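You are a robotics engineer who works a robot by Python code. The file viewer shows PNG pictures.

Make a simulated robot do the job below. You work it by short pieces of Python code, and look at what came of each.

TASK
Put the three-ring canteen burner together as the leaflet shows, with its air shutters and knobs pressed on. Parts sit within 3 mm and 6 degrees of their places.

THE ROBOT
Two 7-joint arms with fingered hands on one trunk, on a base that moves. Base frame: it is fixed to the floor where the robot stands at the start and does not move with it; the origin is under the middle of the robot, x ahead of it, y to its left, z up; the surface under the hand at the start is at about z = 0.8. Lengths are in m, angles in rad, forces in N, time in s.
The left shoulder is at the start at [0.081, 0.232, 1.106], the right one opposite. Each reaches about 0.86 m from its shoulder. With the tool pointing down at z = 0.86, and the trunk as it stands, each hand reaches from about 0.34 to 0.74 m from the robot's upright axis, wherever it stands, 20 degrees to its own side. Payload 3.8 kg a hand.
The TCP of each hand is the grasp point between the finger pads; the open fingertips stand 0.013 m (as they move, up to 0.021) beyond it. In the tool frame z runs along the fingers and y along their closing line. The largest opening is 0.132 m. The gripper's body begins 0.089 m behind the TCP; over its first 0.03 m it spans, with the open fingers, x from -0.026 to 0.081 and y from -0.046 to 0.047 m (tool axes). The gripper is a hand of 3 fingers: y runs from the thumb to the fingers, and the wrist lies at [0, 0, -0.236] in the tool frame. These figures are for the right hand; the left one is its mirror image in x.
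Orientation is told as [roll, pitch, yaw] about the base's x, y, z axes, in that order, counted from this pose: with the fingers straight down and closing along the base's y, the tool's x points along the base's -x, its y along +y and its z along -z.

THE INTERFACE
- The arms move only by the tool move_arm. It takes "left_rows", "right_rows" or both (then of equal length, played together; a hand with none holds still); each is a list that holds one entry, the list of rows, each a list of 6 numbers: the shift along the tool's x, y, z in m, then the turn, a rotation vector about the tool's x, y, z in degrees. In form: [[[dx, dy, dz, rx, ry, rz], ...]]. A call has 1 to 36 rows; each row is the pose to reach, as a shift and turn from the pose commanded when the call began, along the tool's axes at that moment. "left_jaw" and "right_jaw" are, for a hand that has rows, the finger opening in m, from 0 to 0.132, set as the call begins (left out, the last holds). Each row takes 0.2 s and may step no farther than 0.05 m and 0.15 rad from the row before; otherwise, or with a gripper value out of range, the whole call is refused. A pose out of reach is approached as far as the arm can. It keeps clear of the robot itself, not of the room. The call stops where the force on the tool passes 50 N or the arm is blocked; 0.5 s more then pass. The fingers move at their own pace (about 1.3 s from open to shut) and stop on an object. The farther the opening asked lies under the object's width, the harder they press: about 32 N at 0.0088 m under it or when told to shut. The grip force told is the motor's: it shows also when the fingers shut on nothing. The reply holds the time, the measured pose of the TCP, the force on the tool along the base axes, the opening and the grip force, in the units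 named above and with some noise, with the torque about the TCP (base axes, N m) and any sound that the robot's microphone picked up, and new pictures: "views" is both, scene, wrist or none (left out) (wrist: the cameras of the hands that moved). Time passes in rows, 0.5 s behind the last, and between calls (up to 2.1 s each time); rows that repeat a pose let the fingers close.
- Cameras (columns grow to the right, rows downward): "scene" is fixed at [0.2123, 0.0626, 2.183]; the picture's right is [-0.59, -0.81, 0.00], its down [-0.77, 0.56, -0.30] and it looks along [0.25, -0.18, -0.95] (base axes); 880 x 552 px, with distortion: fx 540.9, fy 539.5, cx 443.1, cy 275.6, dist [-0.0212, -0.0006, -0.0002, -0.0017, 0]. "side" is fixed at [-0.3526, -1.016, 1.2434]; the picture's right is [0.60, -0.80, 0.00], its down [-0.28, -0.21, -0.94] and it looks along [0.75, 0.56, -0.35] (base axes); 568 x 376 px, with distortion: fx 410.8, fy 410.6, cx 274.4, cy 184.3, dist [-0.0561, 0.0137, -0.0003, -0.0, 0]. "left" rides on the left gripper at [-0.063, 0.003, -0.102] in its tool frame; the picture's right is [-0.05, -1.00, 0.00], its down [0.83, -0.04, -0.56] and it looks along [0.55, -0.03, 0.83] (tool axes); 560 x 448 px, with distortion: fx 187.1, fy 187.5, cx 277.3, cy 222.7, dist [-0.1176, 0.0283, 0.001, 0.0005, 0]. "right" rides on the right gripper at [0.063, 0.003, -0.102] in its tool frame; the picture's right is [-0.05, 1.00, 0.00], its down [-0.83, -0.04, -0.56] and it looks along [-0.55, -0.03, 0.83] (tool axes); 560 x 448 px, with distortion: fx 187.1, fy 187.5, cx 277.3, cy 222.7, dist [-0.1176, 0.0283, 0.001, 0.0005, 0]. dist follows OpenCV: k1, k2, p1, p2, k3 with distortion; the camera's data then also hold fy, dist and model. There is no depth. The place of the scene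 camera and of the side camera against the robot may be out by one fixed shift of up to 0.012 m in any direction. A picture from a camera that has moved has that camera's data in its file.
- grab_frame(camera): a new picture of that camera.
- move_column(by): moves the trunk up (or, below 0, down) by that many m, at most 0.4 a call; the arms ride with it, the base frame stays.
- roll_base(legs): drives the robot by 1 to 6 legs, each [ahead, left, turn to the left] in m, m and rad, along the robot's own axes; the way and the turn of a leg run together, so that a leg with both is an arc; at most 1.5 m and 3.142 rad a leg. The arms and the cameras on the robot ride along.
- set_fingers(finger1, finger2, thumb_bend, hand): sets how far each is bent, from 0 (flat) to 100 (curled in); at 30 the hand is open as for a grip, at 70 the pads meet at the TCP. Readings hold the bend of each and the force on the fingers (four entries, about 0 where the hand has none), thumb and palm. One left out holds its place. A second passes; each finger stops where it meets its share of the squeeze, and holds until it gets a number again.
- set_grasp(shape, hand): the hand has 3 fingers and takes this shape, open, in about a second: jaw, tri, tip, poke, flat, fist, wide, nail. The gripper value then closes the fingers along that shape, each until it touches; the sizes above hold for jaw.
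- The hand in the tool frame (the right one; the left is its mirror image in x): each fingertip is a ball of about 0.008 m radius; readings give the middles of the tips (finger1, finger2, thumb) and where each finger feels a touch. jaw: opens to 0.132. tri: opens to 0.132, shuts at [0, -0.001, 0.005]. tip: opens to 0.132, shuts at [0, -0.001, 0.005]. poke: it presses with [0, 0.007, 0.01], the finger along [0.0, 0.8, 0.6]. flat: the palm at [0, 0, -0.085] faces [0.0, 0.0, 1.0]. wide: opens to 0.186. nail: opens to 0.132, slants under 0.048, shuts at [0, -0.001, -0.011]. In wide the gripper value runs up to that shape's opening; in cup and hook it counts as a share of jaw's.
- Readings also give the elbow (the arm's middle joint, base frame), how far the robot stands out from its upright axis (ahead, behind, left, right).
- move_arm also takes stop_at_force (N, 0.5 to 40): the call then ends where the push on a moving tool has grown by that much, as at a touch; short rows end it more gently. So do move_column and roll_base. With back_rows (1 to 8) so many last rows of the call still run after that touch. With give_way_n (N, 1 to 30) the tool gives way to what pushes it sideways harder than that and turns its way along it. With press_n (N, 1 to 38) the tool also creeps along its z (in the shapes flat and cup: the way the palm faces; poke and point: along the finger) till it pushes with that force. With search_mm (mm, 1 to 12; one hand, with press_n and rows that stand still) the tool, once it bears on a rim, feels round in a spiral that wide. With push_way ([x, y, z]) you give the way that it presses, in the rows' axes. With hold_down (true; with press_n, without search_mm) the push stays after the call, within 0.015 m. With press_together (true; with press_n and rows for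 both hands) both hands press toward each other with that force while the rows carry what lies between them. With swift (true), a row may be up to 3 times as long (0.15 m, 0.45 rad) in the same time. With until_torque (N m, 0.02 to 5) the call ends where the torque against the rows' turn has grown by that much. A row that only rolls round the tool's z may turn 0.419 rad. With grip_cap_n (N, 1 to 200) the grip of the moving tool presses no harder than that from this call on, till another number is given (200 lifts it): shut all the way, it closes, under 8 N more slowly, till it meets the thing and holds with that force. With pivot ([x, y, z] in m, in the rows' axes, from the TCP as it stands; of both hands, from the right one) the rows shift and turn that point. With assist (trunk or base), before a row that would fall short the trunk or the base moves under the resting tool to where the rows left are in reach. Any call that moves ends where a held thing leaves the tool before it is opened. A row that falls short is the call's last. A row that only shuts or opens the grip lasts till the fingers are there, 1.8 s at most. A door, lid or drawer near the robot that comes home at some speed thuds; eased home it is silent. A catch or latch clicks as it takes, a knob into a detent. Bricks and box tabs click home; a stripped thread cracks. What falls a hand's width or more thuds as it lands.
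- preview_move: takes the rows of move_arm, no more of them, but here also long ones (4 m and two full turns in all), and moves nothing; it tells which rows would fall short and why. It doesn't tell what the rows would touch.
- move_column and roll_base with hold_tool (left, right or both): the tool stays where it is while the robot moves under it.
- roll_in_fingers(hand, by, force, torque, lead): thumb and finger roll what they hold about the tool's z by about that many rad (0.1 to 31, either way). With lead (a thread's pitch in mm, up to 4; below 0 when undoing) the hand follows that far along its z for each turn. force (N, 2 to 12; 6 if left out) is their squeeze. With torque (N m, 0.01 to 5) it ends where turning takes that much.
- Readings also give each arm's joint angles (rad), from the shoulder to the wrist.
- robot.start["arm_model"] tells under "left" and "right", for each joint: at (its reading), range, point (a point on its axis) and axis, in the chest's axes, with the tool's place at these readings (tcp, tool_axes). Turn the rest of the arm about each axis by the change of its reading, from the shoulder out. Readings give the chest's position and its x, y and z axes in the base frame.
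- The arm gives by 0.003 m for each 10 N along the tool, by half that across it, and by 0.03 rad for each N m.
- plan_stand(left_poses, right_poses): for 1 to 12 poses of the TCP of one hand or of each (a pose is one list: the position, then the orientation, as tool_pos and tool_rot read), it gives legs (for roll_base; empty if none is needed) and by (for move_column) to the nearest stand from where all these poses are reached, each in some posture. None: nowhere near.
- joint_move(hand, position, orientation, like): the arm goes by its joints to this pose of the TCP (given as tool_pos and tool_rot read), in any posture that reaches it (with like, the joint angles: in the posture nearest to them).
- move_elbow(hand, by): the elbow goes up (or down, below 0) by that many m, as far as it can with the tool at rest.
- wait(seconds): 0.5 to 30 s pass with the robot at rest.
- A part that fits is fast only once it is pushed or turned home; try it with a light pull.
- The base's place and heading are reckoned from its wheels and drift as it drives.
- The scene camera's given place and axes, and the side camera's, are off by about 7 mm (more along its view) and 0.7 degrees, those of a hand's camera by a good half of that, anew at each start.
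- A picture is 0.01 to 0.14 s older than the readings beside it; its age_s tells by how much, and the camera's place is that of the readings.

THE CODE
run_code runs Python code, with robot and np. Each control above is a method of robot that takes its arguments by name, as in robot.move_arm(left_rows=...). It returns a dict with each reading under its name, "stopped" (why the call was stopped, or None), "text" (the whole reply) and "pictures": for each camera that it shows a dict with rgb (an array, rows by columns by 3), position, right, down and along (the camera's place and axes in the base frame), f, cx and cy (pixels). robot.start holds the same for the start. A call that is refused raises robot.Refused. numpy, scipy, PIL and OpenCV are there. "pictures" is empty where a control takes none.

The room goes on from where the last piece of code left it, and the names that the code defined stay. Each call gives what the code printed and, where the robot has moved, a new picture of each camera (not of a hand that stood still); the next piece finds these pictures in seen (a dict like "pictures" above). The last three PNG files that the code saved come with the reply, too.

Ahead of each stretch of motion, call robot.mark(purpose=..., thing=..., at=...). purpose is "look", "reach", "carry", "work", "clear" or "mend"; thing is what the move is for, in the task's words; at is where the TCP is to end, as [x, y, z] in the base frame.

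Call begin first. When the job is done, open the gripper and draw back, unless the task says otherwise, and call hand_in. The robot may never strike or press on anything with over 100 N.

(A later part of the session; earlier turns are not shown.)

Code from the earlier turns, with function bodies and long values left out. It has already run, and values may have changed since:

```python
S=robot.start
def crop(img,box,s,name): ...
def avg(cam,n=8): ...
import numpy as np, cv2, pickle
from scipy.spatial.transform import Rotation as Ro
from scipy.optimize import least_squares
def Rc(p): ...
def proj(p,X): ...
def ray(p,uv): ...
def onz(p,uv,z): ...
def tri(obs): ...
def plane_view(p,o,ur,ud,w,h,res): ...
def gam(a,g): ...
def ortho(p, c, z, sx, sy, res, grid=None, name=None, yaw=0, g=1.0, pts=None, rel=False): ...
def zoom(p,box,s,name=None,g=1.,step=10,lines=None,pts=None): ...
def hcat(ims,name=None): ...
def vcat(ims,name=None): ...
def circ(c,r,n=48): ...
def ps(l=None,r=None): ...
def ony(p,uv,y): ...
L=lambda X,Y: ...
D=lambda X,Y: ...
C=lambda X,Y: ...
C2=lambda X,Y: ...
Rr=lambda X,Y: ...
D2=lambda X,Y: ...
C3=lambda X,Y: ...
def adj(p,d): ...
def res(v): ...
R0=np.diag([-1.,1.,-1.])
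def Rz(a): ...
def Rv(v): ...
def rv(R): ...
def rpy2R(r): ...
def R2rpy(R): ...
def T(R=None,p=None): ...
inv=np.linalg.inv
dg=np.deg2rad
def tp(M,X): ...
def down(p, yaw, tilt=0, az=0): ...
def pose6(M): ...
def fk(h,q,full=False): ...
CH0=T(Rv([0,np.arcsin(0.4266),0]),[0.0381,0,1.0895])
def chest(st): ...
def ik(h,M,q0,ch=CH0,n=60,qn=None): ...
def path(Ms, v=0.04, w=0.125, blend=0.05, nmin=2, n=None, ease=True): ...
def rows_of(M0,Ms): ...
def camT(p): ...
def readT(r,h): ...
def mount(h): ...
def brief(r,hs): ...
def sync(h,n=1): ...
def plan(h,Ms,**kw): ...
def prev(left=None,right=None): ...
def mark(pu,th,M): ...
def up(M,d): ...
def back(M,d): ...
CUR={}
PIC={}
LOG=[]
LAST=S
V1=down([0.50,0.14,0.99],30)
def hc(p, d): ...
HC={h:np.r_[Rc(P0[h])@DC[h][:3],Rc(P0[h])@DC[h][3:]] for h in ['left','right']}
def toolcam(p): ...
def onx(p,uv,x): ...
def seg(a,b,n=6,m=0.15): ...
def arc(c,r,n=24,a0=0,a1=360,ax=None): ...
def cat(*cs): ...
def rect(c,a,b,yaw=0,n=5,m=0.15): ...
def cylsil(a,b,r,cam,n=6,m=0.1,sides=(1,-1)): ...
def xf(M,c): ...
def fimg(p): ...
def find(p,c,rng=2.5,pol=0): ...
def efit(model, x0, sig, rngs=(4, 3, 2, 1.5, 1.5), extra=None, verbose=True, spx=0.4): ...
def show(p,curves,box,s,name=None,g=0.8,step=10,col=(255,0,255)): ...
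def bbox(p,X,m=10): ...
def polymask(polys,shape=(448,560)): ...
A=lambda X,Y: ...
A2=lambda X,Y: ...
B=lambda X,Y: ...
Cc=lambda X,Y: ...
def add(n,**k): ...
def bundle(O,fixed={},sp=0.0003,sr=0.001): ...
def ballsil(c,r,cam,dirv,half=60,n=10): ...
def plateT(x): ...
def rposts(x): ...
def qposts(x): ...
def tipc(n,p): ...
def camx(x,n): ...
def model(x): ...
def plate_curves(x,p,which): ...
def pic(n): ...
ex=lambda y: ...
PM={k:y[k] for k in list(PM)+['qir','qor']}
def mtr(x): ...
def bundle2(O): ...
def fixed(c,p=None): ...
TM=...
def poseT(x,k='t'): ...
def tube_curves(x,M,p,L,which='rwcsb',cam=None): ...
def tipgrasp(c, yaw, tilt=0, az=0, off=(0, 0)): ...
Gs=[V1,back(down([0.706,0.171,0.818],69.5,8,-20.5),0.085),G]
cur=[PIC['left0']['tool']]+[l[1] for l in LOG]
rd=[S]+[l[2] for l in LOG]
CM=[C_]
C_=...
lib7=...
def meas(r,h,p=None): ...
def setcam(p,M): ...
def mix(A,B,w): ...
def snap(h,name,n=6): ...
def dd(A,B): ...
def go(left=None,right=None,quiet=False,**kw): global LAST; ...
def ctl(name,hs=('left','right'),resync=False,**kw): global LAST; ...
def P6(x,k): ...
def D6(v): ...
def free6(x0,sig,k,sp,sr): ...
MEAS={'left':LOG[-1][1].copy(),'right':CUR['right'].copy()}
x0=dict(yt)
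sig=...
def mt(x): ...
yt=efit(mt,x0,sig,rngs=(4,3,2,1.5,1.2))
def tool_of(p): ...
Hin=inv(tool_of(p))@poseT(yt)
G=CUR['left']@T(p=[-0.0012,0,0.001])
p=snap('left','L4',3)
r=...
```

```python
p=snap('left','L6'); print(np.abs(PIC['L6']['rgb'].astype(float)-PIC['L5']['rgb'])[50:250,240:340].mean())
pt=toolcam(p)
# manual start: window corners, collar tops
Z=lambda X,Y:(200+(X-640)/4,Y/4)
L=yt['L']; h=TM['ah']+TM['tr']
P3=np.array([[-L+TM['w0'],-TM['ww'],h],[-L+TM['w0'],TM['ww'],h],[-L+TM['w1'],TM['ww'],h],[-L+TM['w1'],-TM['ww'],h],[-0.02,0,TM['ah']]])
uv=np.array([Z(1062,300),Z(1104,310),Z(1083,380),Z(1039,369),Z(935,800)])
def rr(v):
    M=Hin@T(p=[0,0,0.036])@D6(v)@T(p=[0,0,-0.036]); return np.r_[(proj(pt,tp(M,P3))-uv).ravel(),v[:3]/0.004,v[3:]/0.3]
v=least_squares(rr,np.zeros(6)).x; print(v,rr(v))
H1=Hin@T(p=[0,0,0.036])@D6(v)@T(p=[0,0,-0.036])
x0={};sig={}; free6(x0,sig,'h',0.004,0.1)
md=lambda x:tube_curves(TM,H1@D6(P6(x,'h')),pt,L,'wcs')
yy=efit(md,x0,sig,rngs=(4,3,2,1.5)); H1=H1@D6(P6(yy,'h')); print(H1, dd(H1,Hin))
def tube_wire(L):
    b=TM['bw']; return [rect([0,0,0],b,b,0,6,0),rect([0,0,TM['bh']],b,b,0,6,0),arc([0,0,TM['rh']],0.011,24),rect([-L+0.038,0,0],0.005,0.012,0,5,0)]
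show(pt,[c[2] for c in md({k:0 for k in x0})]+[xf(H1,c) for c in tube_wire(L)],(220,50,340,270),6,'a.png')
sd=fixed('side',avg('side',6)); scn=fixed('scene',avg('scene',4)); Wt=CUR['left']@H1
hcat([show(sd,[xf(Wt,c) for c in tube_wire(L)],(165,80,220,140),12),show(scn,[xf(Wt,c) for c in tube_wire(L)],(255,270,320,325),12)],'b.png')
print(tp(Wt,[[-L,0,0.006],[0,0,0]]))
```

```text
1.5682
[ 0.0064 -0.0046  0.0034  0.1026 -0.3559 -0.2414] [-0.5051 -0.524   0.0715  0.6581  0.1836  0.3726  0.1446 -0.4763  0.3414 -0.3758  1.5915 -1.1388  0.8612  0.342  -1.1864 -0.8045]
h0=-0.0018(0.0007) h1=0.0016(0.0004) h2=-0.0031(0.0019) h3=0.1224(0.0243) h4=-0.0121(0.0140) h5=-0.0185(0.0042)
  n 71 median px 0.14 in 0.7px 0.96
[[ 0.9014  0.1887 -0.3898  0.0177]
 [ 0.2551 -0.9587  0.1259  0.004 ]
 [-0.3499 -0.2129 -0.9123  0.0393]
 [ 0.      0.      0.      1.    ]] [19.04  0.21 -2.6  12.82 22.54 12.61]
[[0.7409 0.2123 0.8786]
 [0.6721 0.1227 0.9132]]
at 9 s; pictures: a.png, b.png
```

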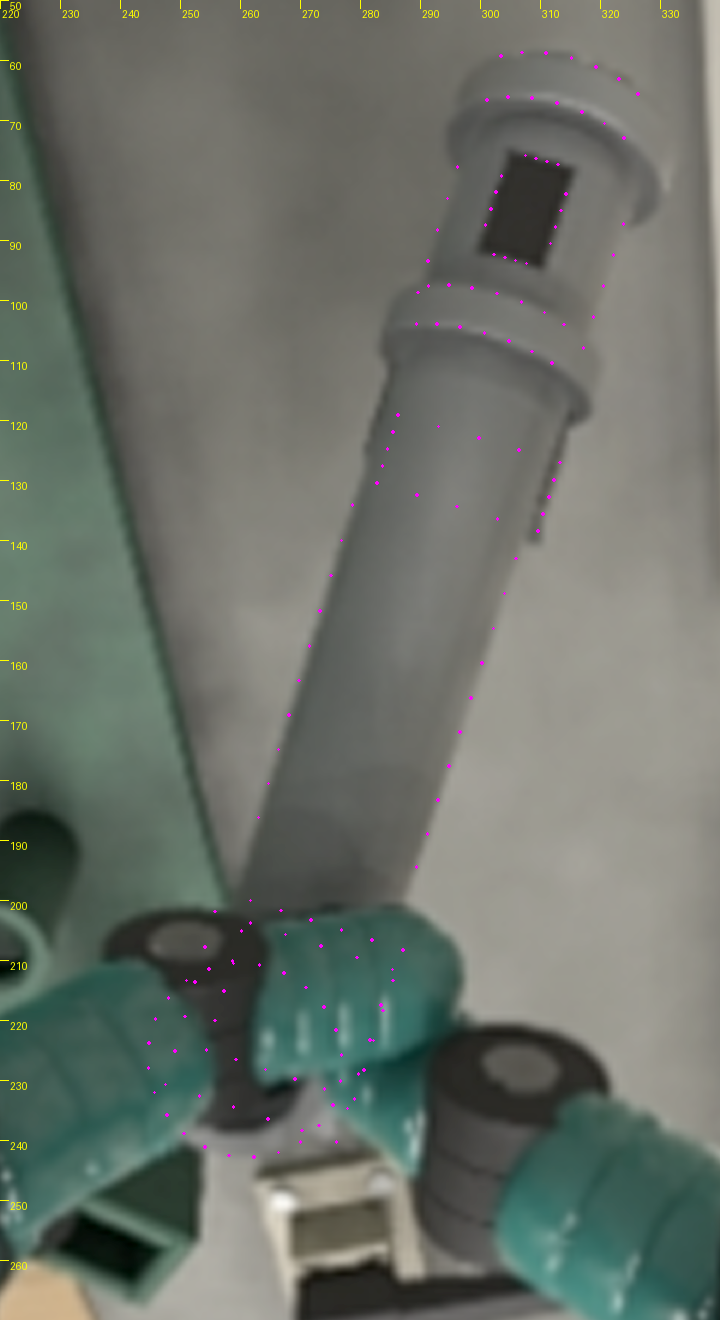

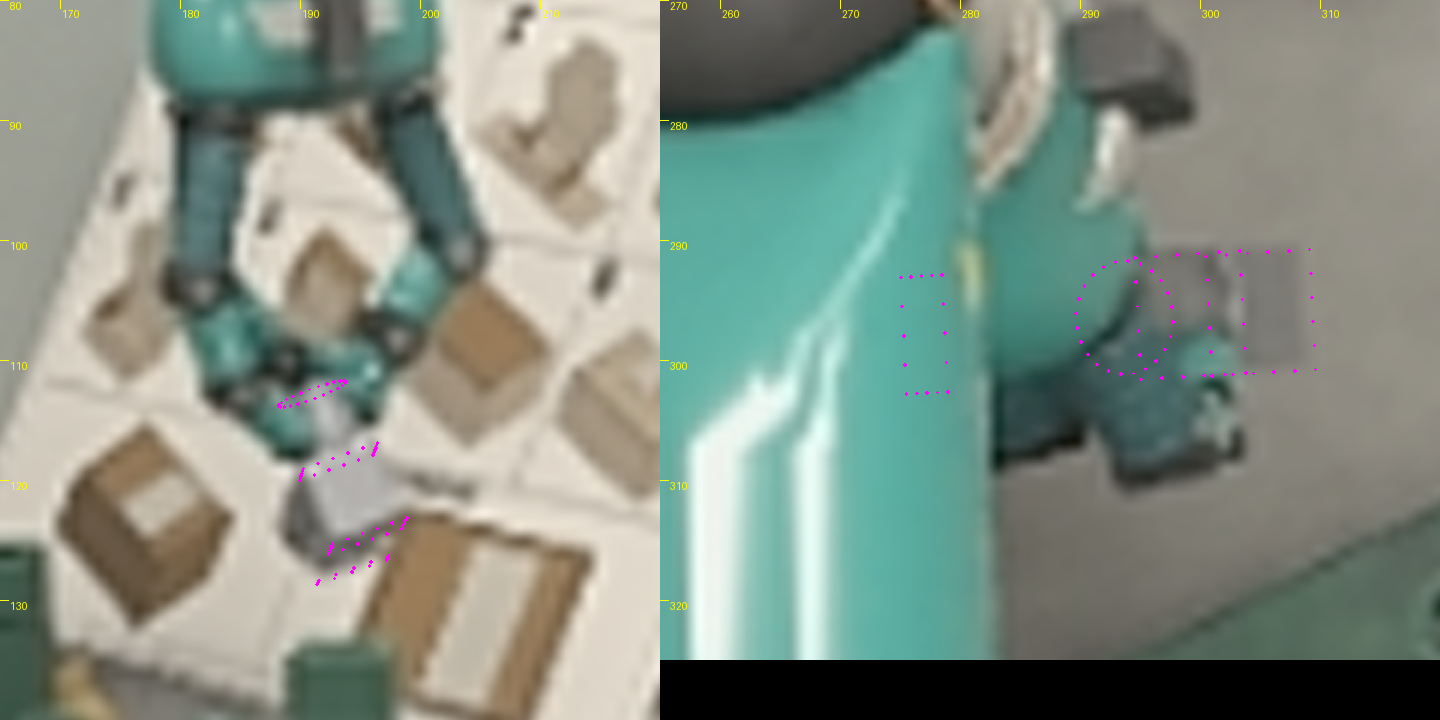

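```python
a=toolcam(pic('L4')); b=toolcam(pic('L6'))
for nm,c,uv,x in [('DIP .017',a,(219,203),-0.0215),('tDIP -.0158',a,(318.5,226.5),-0.010),('DIP -.005',b,(254,207),-0.0215),('PIP -.005',b,(197,233),-0.023),('tDIP -.006',b,(306.5,228),-0.01),('tPIP',b,(365,258),-0.012)]: print(nm,onx(c,uv,x))
lib8=r'''
FT=np.array([[-0.005,-0.004,0.017,-0.011,0.036,-0.043],[0.008,0.0045,0.026,-0.010,0.043,-0.044],[0.017,0.0052,0.033,-0.011,0.046,-0.045],[0.0314,0.005,0.0444,-0.013,0.0514,-0.047],[0.0743,0.0046,0.0695,-0.018,0.0577,-0.050],[0.102,-0.013,0.088,-0.032,0.068,-0.058]])
TT=np.array([[0.006,0.002,0.017,-0.014,0.043,-0.042],[0.0158,0.0045,0.026,-0.014,0.048,-0.044],[0.0329,0.0035,0.040,-0.0157,0.0553,-0.046],[0.0749,0.0038,0.0709,-0.016,0.0572,-0.0474],[0.102,-0.013,0.088,-0.032,0.068,-0.058]])
def hand_balls(h,w,tips=None):
    s=1 if h=='right' else -1; o=[]
    ys=[w/2+0.008,w/2+0.008,w/2+0.009] if tips is None else [tips[0][1],tips[1][1],-tips[2][1]]
    for k,(x,y) in enumerate(zip((s*0.012,-s*0.012,0),ys)):
        tb=FT if k<2 else TT; sg=1 if k<2 else -1; e=0 if k<2 else 0.001
        v=[np.interp(y,tb[:,0],tb[:,j]) for j in range(6)]
        P=[(v[0],v[1],0.008),(v[2],v[3],0.0098),(v[4],v[5],0.012),(0.028,-0.092,0.013)]
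        for a,b in zip(P[:-1],P[1:]):
            for t in np.linspace(0,1,6): q=np.array(a)*(1-t)+np.array(b)*t; o.append([x,sg*q[0],q[1],q[2]+e])
    for y in (-0.02,0,0.02): o.append([0,y,-0.112,0.028])
    o+=[[s*0.066,0.003,-0.108,0.02],[s*0.04,0,-0.112,0.015],[0,0,-0.16,0.038],[0,0,-0.236,0.055]]
    return np.array(o)
def sd_box(X,M,hs):
    q=np.abs(tp(inv(M),X))-hs; return np.linalg.norm(np.maximum(q,0),axis=-1)+np.minimum(q.max(-1),0)
def sd_cyl(X,M,r,hh,r0=None):
    Y=tp(inv(M),X); rho=np.hypot(Y[...,0],Y[...,1]); a=rho-r if r0 is None else np.abs(rho-(r+r0)/2)-(r-r0)/2
    q=np.stack([a,np.abs(Y[...,2])-hh],-1); return np.linalg.norm(np.maximum(q,0),axis=-1)+np.minimum(q.max(-1),0)
RY=Rv([0,np.pi/2,0]); RX=Rv([np.pi/2,0,0])
def tube_obs(nm,M,L):
    return [(nm+'blk',sd_box,M@T(p=[0,0,0.012]),(np.array([0.012]*3),)),(nm+'ris',sd_cyl,M@T(p=[0,0,0.0235]),(0.011,0.0235)),(nm+'tube',sd_cyl,M@T(RY,[-L/2,0,0.0196]),(0.0108,L/2)),(nm+'col',sd_cyl,M@T(RY,[-L+0.0025,0,0.0196]),(0.0133,0.0025)),(nm+'col',sd_cyl,M@T(RY,[-L+0.03,0,0.0196]),(0.0133,0.0025))]
def plate_obs(x):
    M=plateT(x); o=[('plate',sd_box,M@T(p=[-0.04,0,-0.004]),(np.array([0.165,0.125,0.004]),))]
    for i,c in enumerate(rposts(x)): o.append(('r%d'%(i+1),sd_cyl,M@T(p=c*[1,1,.5]),(0.011,c[2]/2)))
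    for i,(c,a) in enumerate(qposts(x)): o.append(('q%d'%(i+1),sd_box,M@T(Rz(dg(a)),c*[1,1,.5]),(np.array([0.0143,0.0114,c[2]/2]),)))
    for v in (-0.044,0,0.044): o+=[('stem',sd_cyl,M@T(p=[-0.187,v,0.037]),(0.0035,0.037)),('valve',sd_cyl,M@T(p=[-0.187,v,0.026]),(0.008,0.026)),('noz',sd_cyl,M@T(RY,[-0.17,v,0.02]),(0.004,0.017))]
    o.append(('manif',sd_cyl,M@T(RX,[-0.187,0,0.02]),(0.01,0.11)))
    return o
def clear(h,Ms,w,obs,tips=None,k=4,B=None):
    B=hand_balls(h,w,tips) if B is None else B; Ms=[Ms] if np.ndim(Ms)==2 else Ms; d={}
    X=np.array([tp(M,B[:,:3]) for M in Ms])
    for nm,f,M,a in obs: d[nm]=min(d.get(nm,9),(f(X,M,*a)-B[:,3]).min())
    return [(n,round(float(v)*1e3,1)) for n,v in sorted(d.items(),key=lambda t:t[1])[:k]]
ZT=0.8022
TABLE=[('table',sd_box,T(p=[0.5,0,ZT-0.02]),(np.array([1,2,0.02]),))]
'''
open('lib8.py','w').write(lib8); exec(lib8)
H1b=H1@T(p=[0,0,0.03])@T(Rv([0.05,0,0]))@T(p=[0,0,-0.03]); print(np.rad2deg(rv((CUR['left']@H1)[:3,:3]@Rz(dg(111.5)))))
Wt=CUR['left']@H1b
show(sd,[xf(Wt,c) for c in tube_wire(L)],(165,80,220,140),12,'b.png')
LEAF=[('leaf',sd_box,T(Rz(dg(-6.5))@Rv([0,dg(28),0]),[0.785+0.15*np.sin(dg(28)),0.2,0.802+0.15*np.cos(dg(28))]),(np.array([0.002,0.6,0.15]),))]
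for yaw,c in [(-100,(0.705,0.15)),(-100,(0.71,0.155)),(-105,(0.705,0.15))]:
    Wd=T(Rz(dg(yaw)),[*c,ZT]); Gd=Wd@inv(H1)
    print(yaw,c,pose6(Gd),clear('left',Gd,0,plate_obs(PM)+TABLE+LEAF,tips=r['left_fingertips']),clear('left',Gd,0.04,plate_obs(PM)+TABLE+LEAF))
    prev(left=plan('left',[up(Gd,0.04),Gd]))
Wp=plateT(PM)@T(p=[-0.031,0.044,0])
for d in (0.031,0.035,0.04):
  for tl in (0,8,12,16,20):
    Hg=inv(tipgrasp([-d,0,0.0196],180,tl,90))
    print(d,tl,clear('left',Wp@inv(Hg),0.028,plate_obs(PM)),clear('left',Wp@inv(Hg),0.0216,tube_obs('t',Wp,L),k=3))
```

```text
DIP .017 [-0.0215  0.0333 -0.011 ]
tDIP -.0158 [-0.01   -0.0256 -0.014 ]
DIP -.005 [-0.0215  0.0128 -0.0141]
PIP -.005 [-0.023   0.0349 -0.0418]
tDIP -.006 [-0.01   -0.018  -0.0161]
tPIP [-0.012  -0.043  -0.0423]
[-25.0495  -3.9672 -13.7763]
-100 (0.705, 0.15) [0.7142380732004255, 0.15164024610576252, 0.8444309584317005, 0.13716513661754637, -0.4004095884293013, 1.6025826983658527] [('table', 27.6), ('leaf', 33.2), ('plate', 35.9), ('r2', 46.3)] [('leaf', 24.4), ('table', 26.2), ('plate', 31.8), ('r2', 43.5)]
left hand would fall short: row 3, 4, 5, 6, 7, 8 (row 3: the arm is stretched; short by 0.005 m and 0.035 rad; no clear posture reaches the last pose from here; it does with the base 0.1 m ahead and 0.0 to the left and the trunk moved by -0.15; it does with the tool turned by [0.017, -0.489, -0.209] rad about the base axes; with assist the robot looks for a place from which the rows are in reach)
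-100 (0.71, 0.155) [0.7192380732004255, 0.15664024610576252, 0.8444309584317005, 0.13716513661754637, -0.4004095884293013, 1.6025826983658527] [('table', 27.6), ('leaf', 29.3), ('plate', 39.2), ('r2', 51.2)] [('leaf', 20.5), ('table', 26.2), ('plate', 35.3), ('r2', 48.5)]
left hand would fall short: row 3, 4, 5, 6, 7, 8 (row 3: the arm is stretched; short by 0.007 m and 0.052 rad; no clear posture reaches the last pose from here; it does with the base 0.1 m ahead and 0.0 to the left and the trunk moved by -0.15; it does with the tool turned by [0.017, -0.489, -0.209] rad about the base axes; with assist the robot looks for a place from which the rows are in reach)
-105 (0.705, 0.15) [0.7143458764104841, 0.15082885334278592, 0.8444309584317005, 0.13716513661754637, -0.4004095884293015, 1.5153162357661358] [('table', 27.6), ('leaf', 33.7), ('plate', 34.9), ('r2', 44.1)] [('leaf', 24.8), ('table', 26.2), ('plate', 31.0), ('r2', 41.4)]
left hand would fall short: row 3, 4, 5, 6, 7, 8 (row 3: the arm is stretched; short by 0.004 m and 0.035 rad; no clear posture reaches the last pose from here; it does with the base 0.1 m ahead and 0.0 to the left and the trunk moved by -0.15; it does with the tool turned by [-0.035, -0.489, -0.209] rad about the base axes; with assist the robot looks for a place from which the rows are in reach)
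0.031 0 [('q4', 2.6), ('plate', 11.0), ('r1', 38.9), ('r4', 51.4)] [('ttube', 0.0), ('tblk', 1.8), ('tris', 7.7)]
0.031 8 [('q4', 3.7), ('plate', 7.9), ('r1', 31.6), ('r4', 52.9)] [('ttube', 0.0), ('tblk', 1.6), ('tris', 7.5)]
0.031 12 [('q4', 5.5), ('plate', 6.4), ('r1', 28.3), ('r4', 53.8)] [('ttube', 0.0), ('tblk', 1.4), ('tris', 7.3)]
0.031 16 [('plate', 4.9), ('q4', 8.1), ('r1', 25.4), ('q3', 52.8)] [('ttube', 0.0), ('tblk', 1.1), ('tris', 7.1)]
0.031 20 [('plate', 3.5), ('q4', 11.3), ('r1', 23.1), ('q3', 50.6)] [('ttube', 0.0), ('tblk', 0.9), ('tris', 6.8)]
0.035 0 [('q4', -1.3), ('plate', 11.0), ('r1', 41.1), ('r4', 55.3)] [('ttube', 0.0), ('tblk', 4.9), ('tris', 10.7)]
0.035 8 [('q4', 0.0), ('plate', 7.9), ('r1', 34.0), ('r4', 56.8)] [('ttube', 0.0), ('tblk', 4.8), ('tris', 10.5)]
0.035 12 [('q4', 2.3), ('plate', 6.4), ('r1', 30.8), ('q3', 54.2)] [('ttube', 0.0), ('tblk', 4.7), ('tris', 10.4)]
0.035 16 [('plate', 4.9), ('q4', 5.2), ('r1', 28.1), ('q3', 51.7)] [('ttube', 0.0), ('tblk', 4.5), ('tris', 10.1)]
0.035 20 [('plate', 3.5), ('q4', 8.5), ('r1', 25.9), ('q3', 49.5)] [('ttube', 0.0), ('tblk', 4.3), ('tris', 9.9)]
0.04 0 [('q4', -6.3), ('plate', 11.0), ('r1', 44.0), ('stem', 54.5)] [('ttube', 0.0), ('tblk', 9.4), ('tris', 14.7)]
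0.04 8 [('q4', -4.1), ('plate', 7.9), ('r1', 37.2), ('stem', 55.4)] [('ttube', 0.0), ('tblk', 9.3), ('tris', 14.6)]
0.04 12 [('q4', -1.3), ('plate', 6.4), ('r1', 34.2), ('q3', 53.2)] [('ttube', 0.0), ('tblk', 9.2), ('tris', 14.4)]
0.04 16 [('q4', 1.7), ('plate', 4.9), ('r1', 31.7), ('q3', 50.6)] [('ttube', 0.0), ('tblk', 9.0), ('tris', 14.2)]
0.04 20 [('plate', 3.5), ('q4', 5.0), ('r1', 29.7), ('q3', 48.4)] [('ttube', 0.0), ('tblk', 8.9), ('tris', 14.0)]
at 9 s; pictures: scene, side, b.png
```

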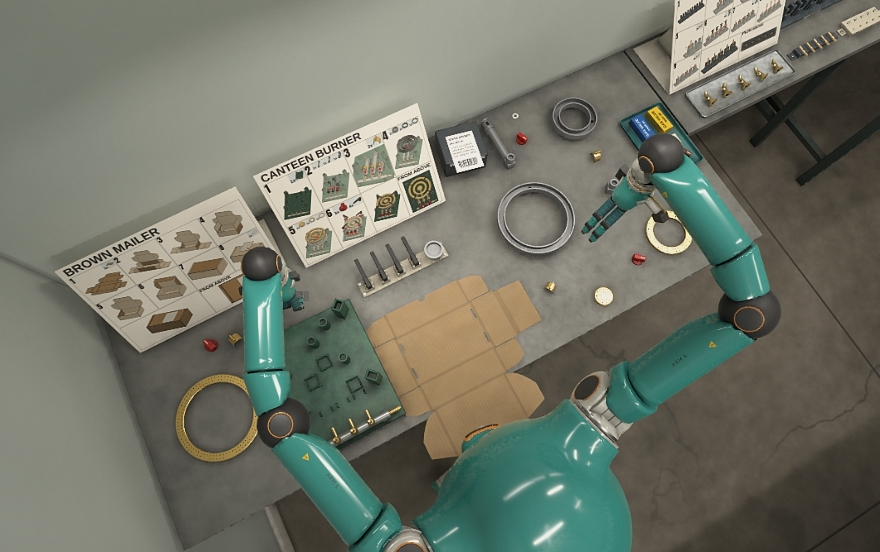

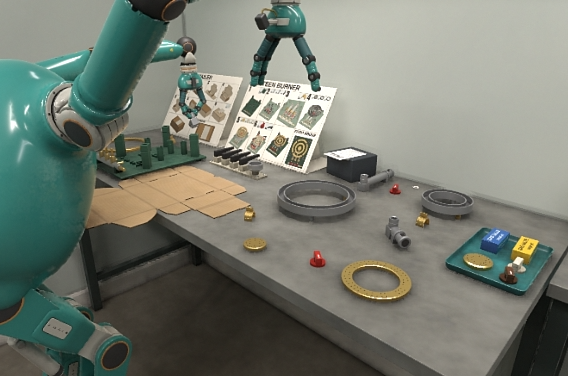

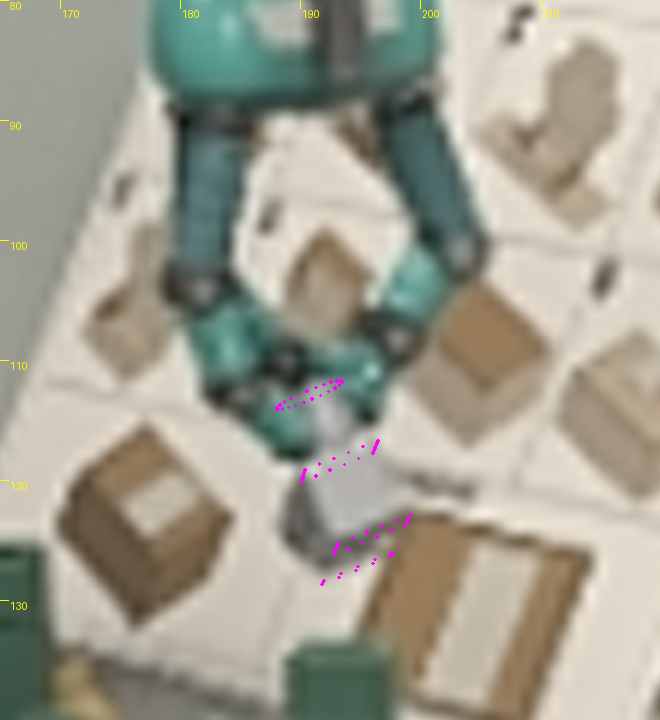

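```python
PM['pz']=0.8164; ZP=-0.0012  # plate top in the plate frame
Wp=plateT(PM)@T(p=[-0.0315,0.044,ZP]); Gp=Wp@inv(H1)
print(pose6(Gp),clear('left',Gp,0,plate_obs(PM),tips=r['left_fingertips']),clear('left',Gp,0.04,plate_obs(PM)))
Wa=T(Rz(dg(-90)),[0.64,0.14,0.935]); 
ms=plan('left',[Wa@inv(H1),up(Gp,0.115),up(Gp,0.03)],v=0.025,w=0.1,blend=0.03)
print(len(ms)); prev(left=ms)
TB=np.array([[x,0,0.0196,0.0135] for x in np.linspace(-L+0.01,0,12)]+[[0,0,0.008,0.015],[-L+0.038,0,0.006,0.012]])
print(clear('left',[M@H1 for M in ms],0,plate_obs(PM)+LEAF,B=TB),clear('left',ms,0,plate_obs(PM)+LEAF,tips=r['left_fingertips']))
mark('mend','medium mixing tube',Gp)
r=go(left=ms); print(r['left_fingertips'])
p=snap('left','L7'); pt=toolcam(p)
show(pt,[c[2] for c in tube_curves(TM,H1,pt,L,'wcs')],(100,0,460,300),4,'a.png')
```

```text
[0.5059813565963921, 0.23743919408424818, 0.8574309584317006, 0.13716513661754637, -0.4004095884293015, -3.085517462599843] [('r4', 25.1), ('plate', 26.4), ('q4', 33.3), ('r3', 42.8)] [('plate', 25.0), ('q4', 27.5), ('r4', 27.7), ('r3', 41.6)]
28
left hand would fall short: row 7, 8, 9, 10, 11, 12 (row 7: the arm is stretched; short by 0.004 m and 0.105 rad; another posture of the arm reaches the last pose; with assist the robot looks for a place from which the rows are in reach)
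[('noz', 14.4), ('q4', 20.2), ('plate', 21.8), ('valve', 26.0)] [('q4', 34.9), ('r4', 41.5), ('plate', 56.4), ('r3', 57.1)]
t=10.9 stopped: None
  left pos [0.659, 0.1415, 0.9683] rot [0.093, -0.248, 1.576] F [-0.1, 0.4, -1.1] M [-0.05, -0.02, -0.01] w 0.0103 g 31.9
     q [2.192, 0.311, -1.449, 0.164, -1.604, 1.871, 0.298] elbow [0.3935, 0.154, 1.152] ff [0.1, 24.5, 0.0, 0.1, 26.7, 0.1]
  > left hand out of reach, approached as far as the arm can: row 7 (row 7: the arm is stretched; short by 0.003 m and 0.087 rad)
  > left joints allow a turn about the tool's z of: [3.316, -2.618]
     meas [0.6576 0.1408 0.9687] minus goal [151.66 -96.67  81.32  -4.73  -9.04 -93.56] RESYNC
[[-0.0117, -0.005, -0.004], [0.0115, 0.0197, 0.0068], [0.0, -0.0072, 0.0007]]
at 11 s; pictures: scene, left, side, a.png
```

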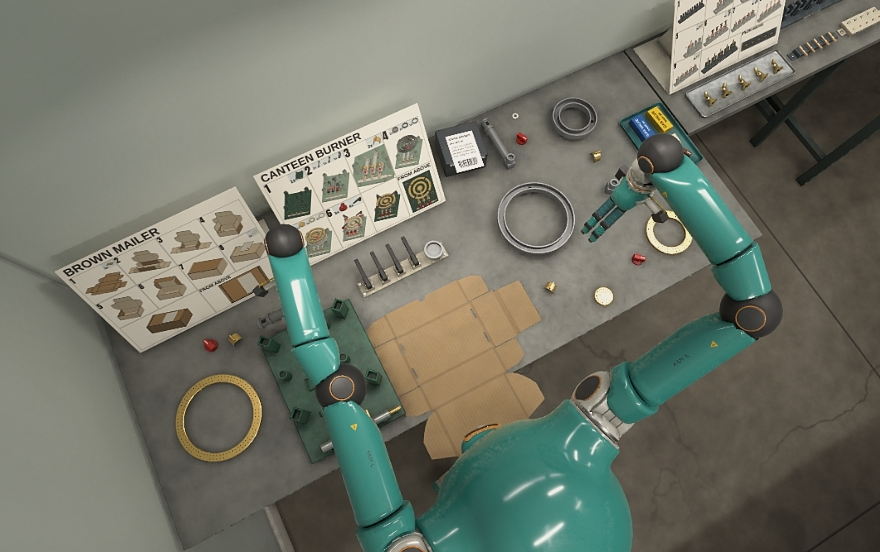

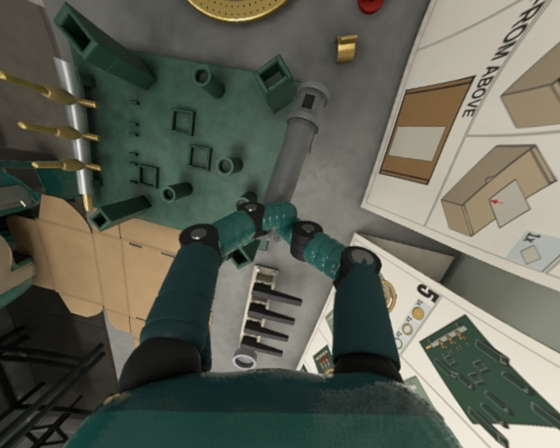

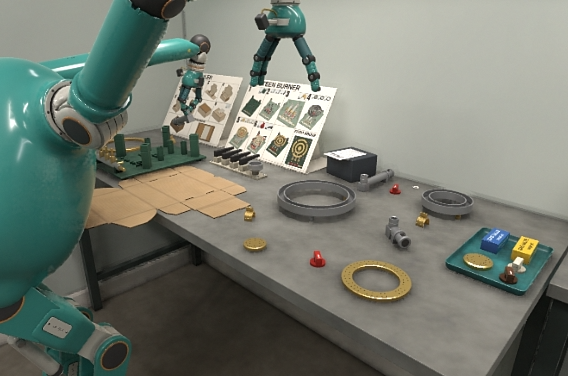

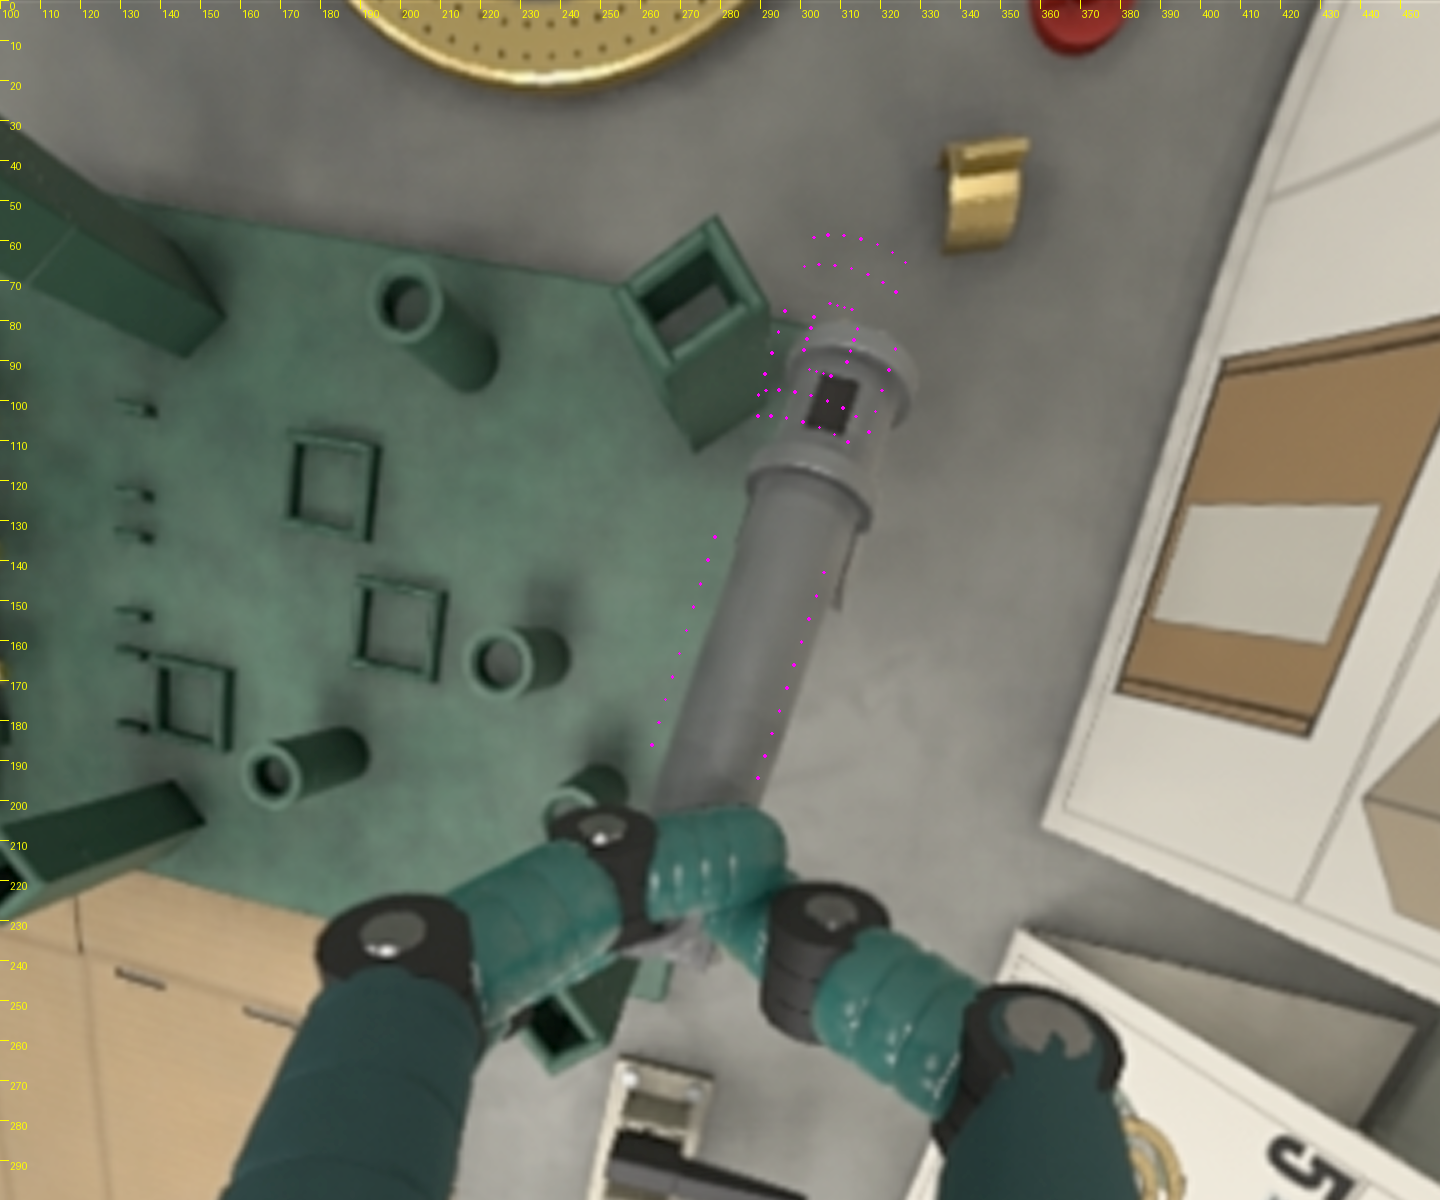

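```python
Z=lambda X,Y:(100+X/4,Y/4)
uv=np.array([Z(820,372),Z(860,379),Z(843,436),Z(803,428),Z(712,800)])
def rr(v):
    M=H1@T(p=[0,0,0.036])@D6(v)@T(p=[0,0,-0.036]); return np.r_[(proj(pt,tp(M,P3))-uv).ravel()*[1,1,1,1,1,1,1,1,1,0],v[:3]/0.003,v[3:]/0.3]
v=least_squares(rr,np.zeros(6)).x; print(v)
H2=H1@T(p=[0,0,0.036])@D6(v)@T(p=[0,0,-0.036])
x0={};sig={}; free6(x0,sig,'h',0.003,0.1)
md=lambda x:tube_curves(TM,H2@D6(P6(x,'h')),pt,L,'wcs')
yy=efit(md,x0,sig,rngs=(3,2,1.5)); H2=H2@D6(P6(yy,'h')); print(H2, dd(H2,Hin))
print('tips in tube frame',tp(inv(H2),r['left_fingertips']))
sd=fixed('side',avg('side',6)); scn=fixed('scene',avg('scene',4)); Wt=CUR['left']@H2
hcat([show(pt,[c[2] for c in md({k:0 for k in x0})]+[xf(H2,c) for c in tube_wire(L)],(230,70,340,270),5),show(sd,[xf(Wt,c) for c in tube_wire(L)],(165,80,220,140),12),show(scn,[xf(Wt,c) for c in tube_wire(L)],(250,280,310,335),8)],'a.png')
print(tp(Wt,[[-L,0,0.006],[0,0,0]]),Ro.from_matrix(Wt[:3,:3]).as_euler('ZYX',degrees=True))
```

```text
[ 0.0014  0.0014 -0.0004  0.1523 -0.1537  0.0134]
h0=-0.0009(0.0008) h1=-0.0035(0.0006) h2=0.0003(0.0018) h3=-0.0664(0.0287) h4=-0.0254(0.0119) h5=-0.0097(0.0052)
  n 69 median px 0.13 in 0.7px 0.96
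[[ 0.8159  0.1501 -0.5584  0.0237]
 [ 0.2839 -0.9453  0.1607  0.0022]
 [-0.5037 -0.2896 -0.8139  0.0364]
 [ 0.      0.      0.      1.    ]] [25.09 -1.55 -5.52 16.58 33.31 12.54]
tips in tube frame [[-0.0106  0.0132  0.0515]
 [ 0.0099 -0.0098  0.0337]
 [-0.0041  0.0156  0.0408]]
[[0.679  0.2373 0.8969]
 [0.6522 0.1265 0.928 ]] [-104.14    -18.1712    9.6075]
at 11 s; pictures: a.png
```

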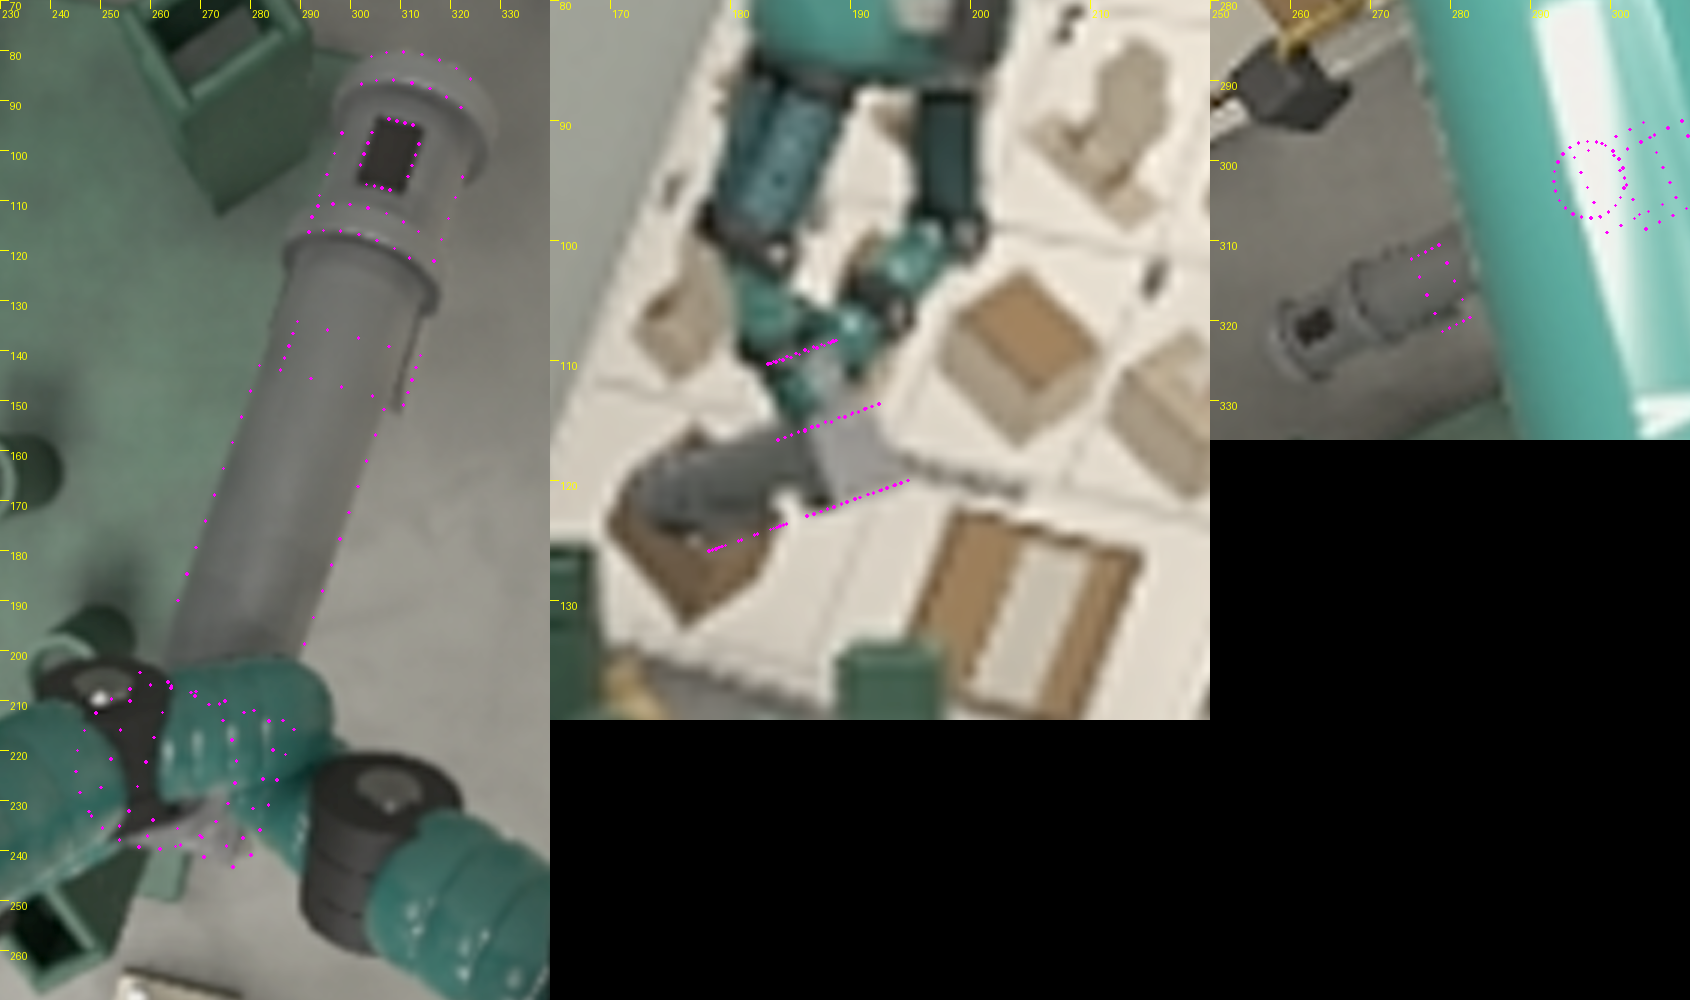

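```python
def ok(left=None,right=None):
    t=prev(left,right); assert 'every row is in reach' in t and 'fall short' not in t, 'not in reach'
for yaw,c,roll in [(-115,(0.695,0.155),8),(-118,(0.695,0.16),8),(-118,(0.695,0.16),12),(-120,(0.692,0.16),5),(-122,(0.692,0.16),8)]:
    Wd=T(Rz(dg(yaw))@Rv([dg(roll),0,0]),[*c,ZT+0.012*np.sin(dg(roll))]); Gd=Wd@inv(H1)
    ms=plan('left',[T(p=[0.005,0,0.085])@Gd,up(Gd,0.012)],v=0.03,blend=0.02)
    print(yaw,c,roll,len(ms),np.round(pose6(Gd),3),clear('left',ms+[Gd],0,plate_obs(PM)+TABLE+LEAF,tips=r['left_fingertips']),clear('left',Gd,0.04,plate_obs(PM)+TABLE+LEAF))
    print('  tube',clear('left',[M@H2 for M in ms],0,plate_obs(PM)+LEAF,B=TB),clear('left',Wd,0,plate_obs(PM)+LEAF,B=TB), ik('left',Gd,r['left_joint angles'])[0])
    prev(left=ms+[Gd])
```

```text
-115 (0.695, 0.155) 8 7 [ 0.699  0.157  0.847 -0.009 -0.368  1.396] [('plate', 23.2), ('r2', 24.3), ('table', 27.4), ('q1', 45.1)] [('plate', 18.0), ('r2', 21.8), ('table', 27.4), ('q1', 43.9)]
  tube [('q2', 23.2), ('plate', 25.5), ('leaf', 34.9), ('q1', 54.3)] [('plate', 23.4), ('leaf', 40.9), ('q2', 60.0), ('r2', 64.5)] [ 2.0155  0.1859 -1.537   0.0549 -1.7062  1.5537  0.1286]
left hand would fall short: row 3 (row 3: the arm is stretched; short by 0.028 m and 0.105 rad; another posture of the arm reaches the last pose; with assist the robot looks for a place from which the rows are in reach)
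-118 (0.695, 0.16) 8 7 [ 0.699  0.162  0.847 -0.009 -0.368  1.343] [('plate', 22.5), ('r2', 26.2), ('table', 27.4), ('r3', 46.8)] [('plate', 17.4), ('r2', 24.4), ('table', 27.4), ('r3', 44.0)]
  tube [('q2', 23.0), ('plate', 24.5), ('leaf', 30.6), ('q1', 54.4)] [('plate', 22.7), ('leaf', 36.5), ('q2', 61.8), ('r2', 66.4)] [ 2.0133  0.1928 -1.5362  0.0549 -1.7083  1.5412  0.0731]
every row is in reach
-118 (0.695, 0.16) 12 8 [ 0.696  0.163  0.848 -0.081 -0.349  1.369] [('plate', 20.7), ('r2', 22.8), ('table', 27.2), ('r3', 41.0)] [('plate', 15.6), ('r2', 21.4), ('table', 26.7), ('r3', 38.5)]
  tube [('q2', 22.6), ('plate', 24.2), ('leaf', 30.9), ('q1', 53.9)] [('plate', 22.2), ('leaf', 37.8), ('q2', 60.4), ('r2', 65.9)] [ 2.0138  0.2    -1.5246  0.0549 -1.7057  1.5065  0.0892]
every row is in reach
-120 (0.692, 0.16) 5 8 [ 0.698  0.16   0.846  0.045 -0.381  1.289] [('plate', 21.7), ('r2', 26.8), ('table', 27.5), ('r3', 47.6)] [('plate', 17.0), ('r2', 24.8), ('table', 27.9), ('r3', 44.5)]
  tube [('plate', 21.7), ('q2', 22.6), ('leaf', 30.0), ('q1', 53.7)] [('plate', 20.1), ('leaf', 34.9), ('q2', 62.6), ('r2', 63.9)] [ 2.0092  0.3147 -1.5444  0.3248 -1.7127  1.5836  0.1692]
left hand would fall short: row 2, 3, 4, 5 (row 2: the arm is stretched; short by 0.009 m and 0.035 rad; another posture of the arm reaches the last pose; with assist the robot looks for a place from which the rows are in reach)
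-122 (0.692, 0.16) 8 8 [ 0.696  0.161  0.847 -0.009 -0.368  1.274] [('plate', 20.4), ('r2', 24.9), ('table', 27.4), ('r3', 42.3)] [('plate', 15.8), ('r2', 23.4), ('table', 27.4), ('r3', 39.4)]
  tube [('plate', 21.3), ('q2', 22.7), ('leaf', 27.2), ('q1', 53.6)] [('plate', 19.8), ('leaf', 32.8), ('r2', 63.7), ('q2', 64.0)] [ 2.0133  0.1913 -1.5346  0.0549 -1.7101  1.5303  0.0094]
every row is in reach
at 11 s; pictures: scene, side
```

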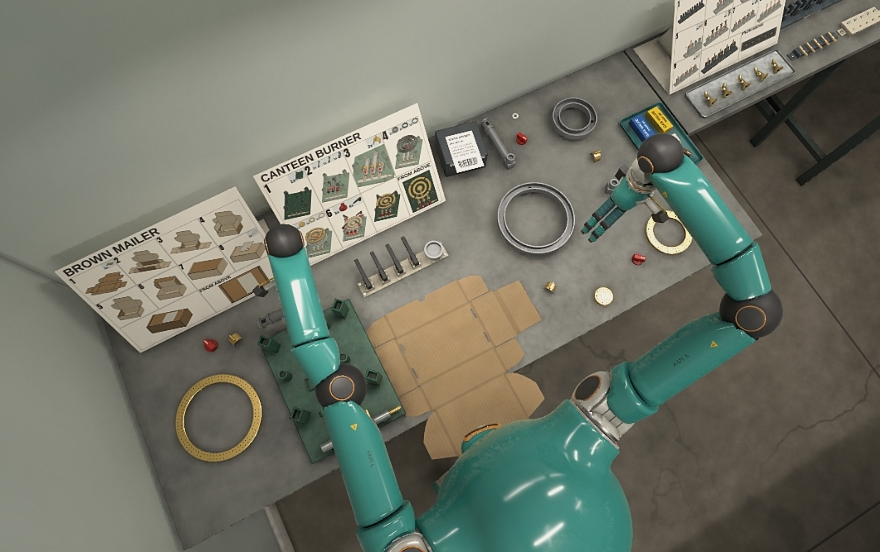

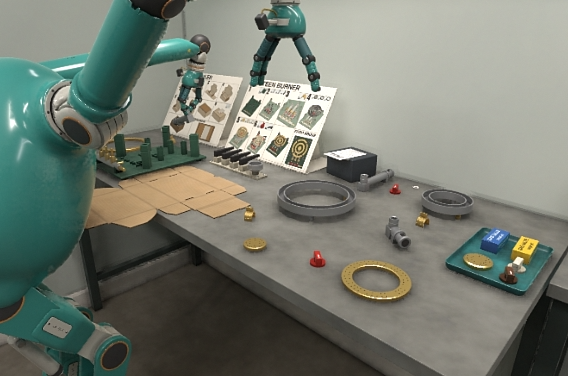

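```python
Wd=T(Rz(dg(-124))@Rv([0,dg(-3),0])@Rv([dg(13),0,0]),[0.687,0.160,ZT+0.003]); Gd=Wd@inv(H1)
ms=plan('left',[T(p=[0.0,0,0.08])@Gd,up(Gd,0.012)],v=0.03,blend=0.02)
print(len(ms),np.round(pose6(Gd),3),clear('left',ms+[Gd],0,plate_obs(PM)+TABLE+LEAF,tips=r['left_fingertips']),clear('left',Gd,0.04,plate_obs(PM)+TABLE+LEAF))
print('  tube',clear('left',[M@H2 for M in ms],0,plate_obs(PM)+LEAF,B=TB),clear('left',Wd,0,plate_obs(PM)+LEAF,B=TB), ik('left',Gd,[2.0,0.5,-1.4,0.5,-1.5,1.5,0.1])[0])
ok(left=ms+[Gd])
mark('mend','medium mixing tube',Gd)
r=go(left=ms); print(r['left_fingertips'])
p=snap('left','L8'); pt=toolcam(p)
show(pt,[c[2] for c in tube_curves(TM,H1,pt,L,'wcs')],(180,0,400,280),4,'a.png')
```

```text
8 [ 0.689  0.165  0.848 -0.083 -0.294  1.265] [('plate', 16.8), ('r2', 24.6), ('table', 27.9), ('r3', 31.9)] [('plate', 13.5), ('r2', 23.5), ('table', 27.4), ('r3', 29.2)]
  tube [('plate', 16.3), ('q2', 22.1), ('leaf', 27.9), ('q1', 53.0)] [('plate', 14.4), ('leaf', 33.5), ('r2', 59.1), ('q2', 60.5)] [ 2.0018  0.6483 -1.5444  0.9356 -1.6796  1.4616  0.4225]
every row is in reach
t=12.8 stopped: None
  left pos [0.6893, 0.1664, 0.8604] rot [-0.076, -0.293, 1.266] F [-0.3, -0.8, 0.7] M [0.04, -0.01, 0.01] w 0.0106 g 31.5
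     q [2.005, 0.637, -1.536, 0.901, -1.67, 1.48, 0.398] elbow [0.4029, 0.2701, 1.1177] ff [0.0, 26.9, 0.0, 0.1, 28.5, 0.1]
  > left joints allow a turn about the tool's z of: [3.316, -2.618]
     meas [0.6889 0.166  0.8605] minus goal [-0.44  1.    0.41  0.13  0.44  0.18] 
[[-0.0121, -0.0069, -0.0035], [0.0119, 0.0189, 0.0056], [-0.0001, -0.0082, 0.0024]]
at 13 s; pictures: scene, left, side, a.png
```

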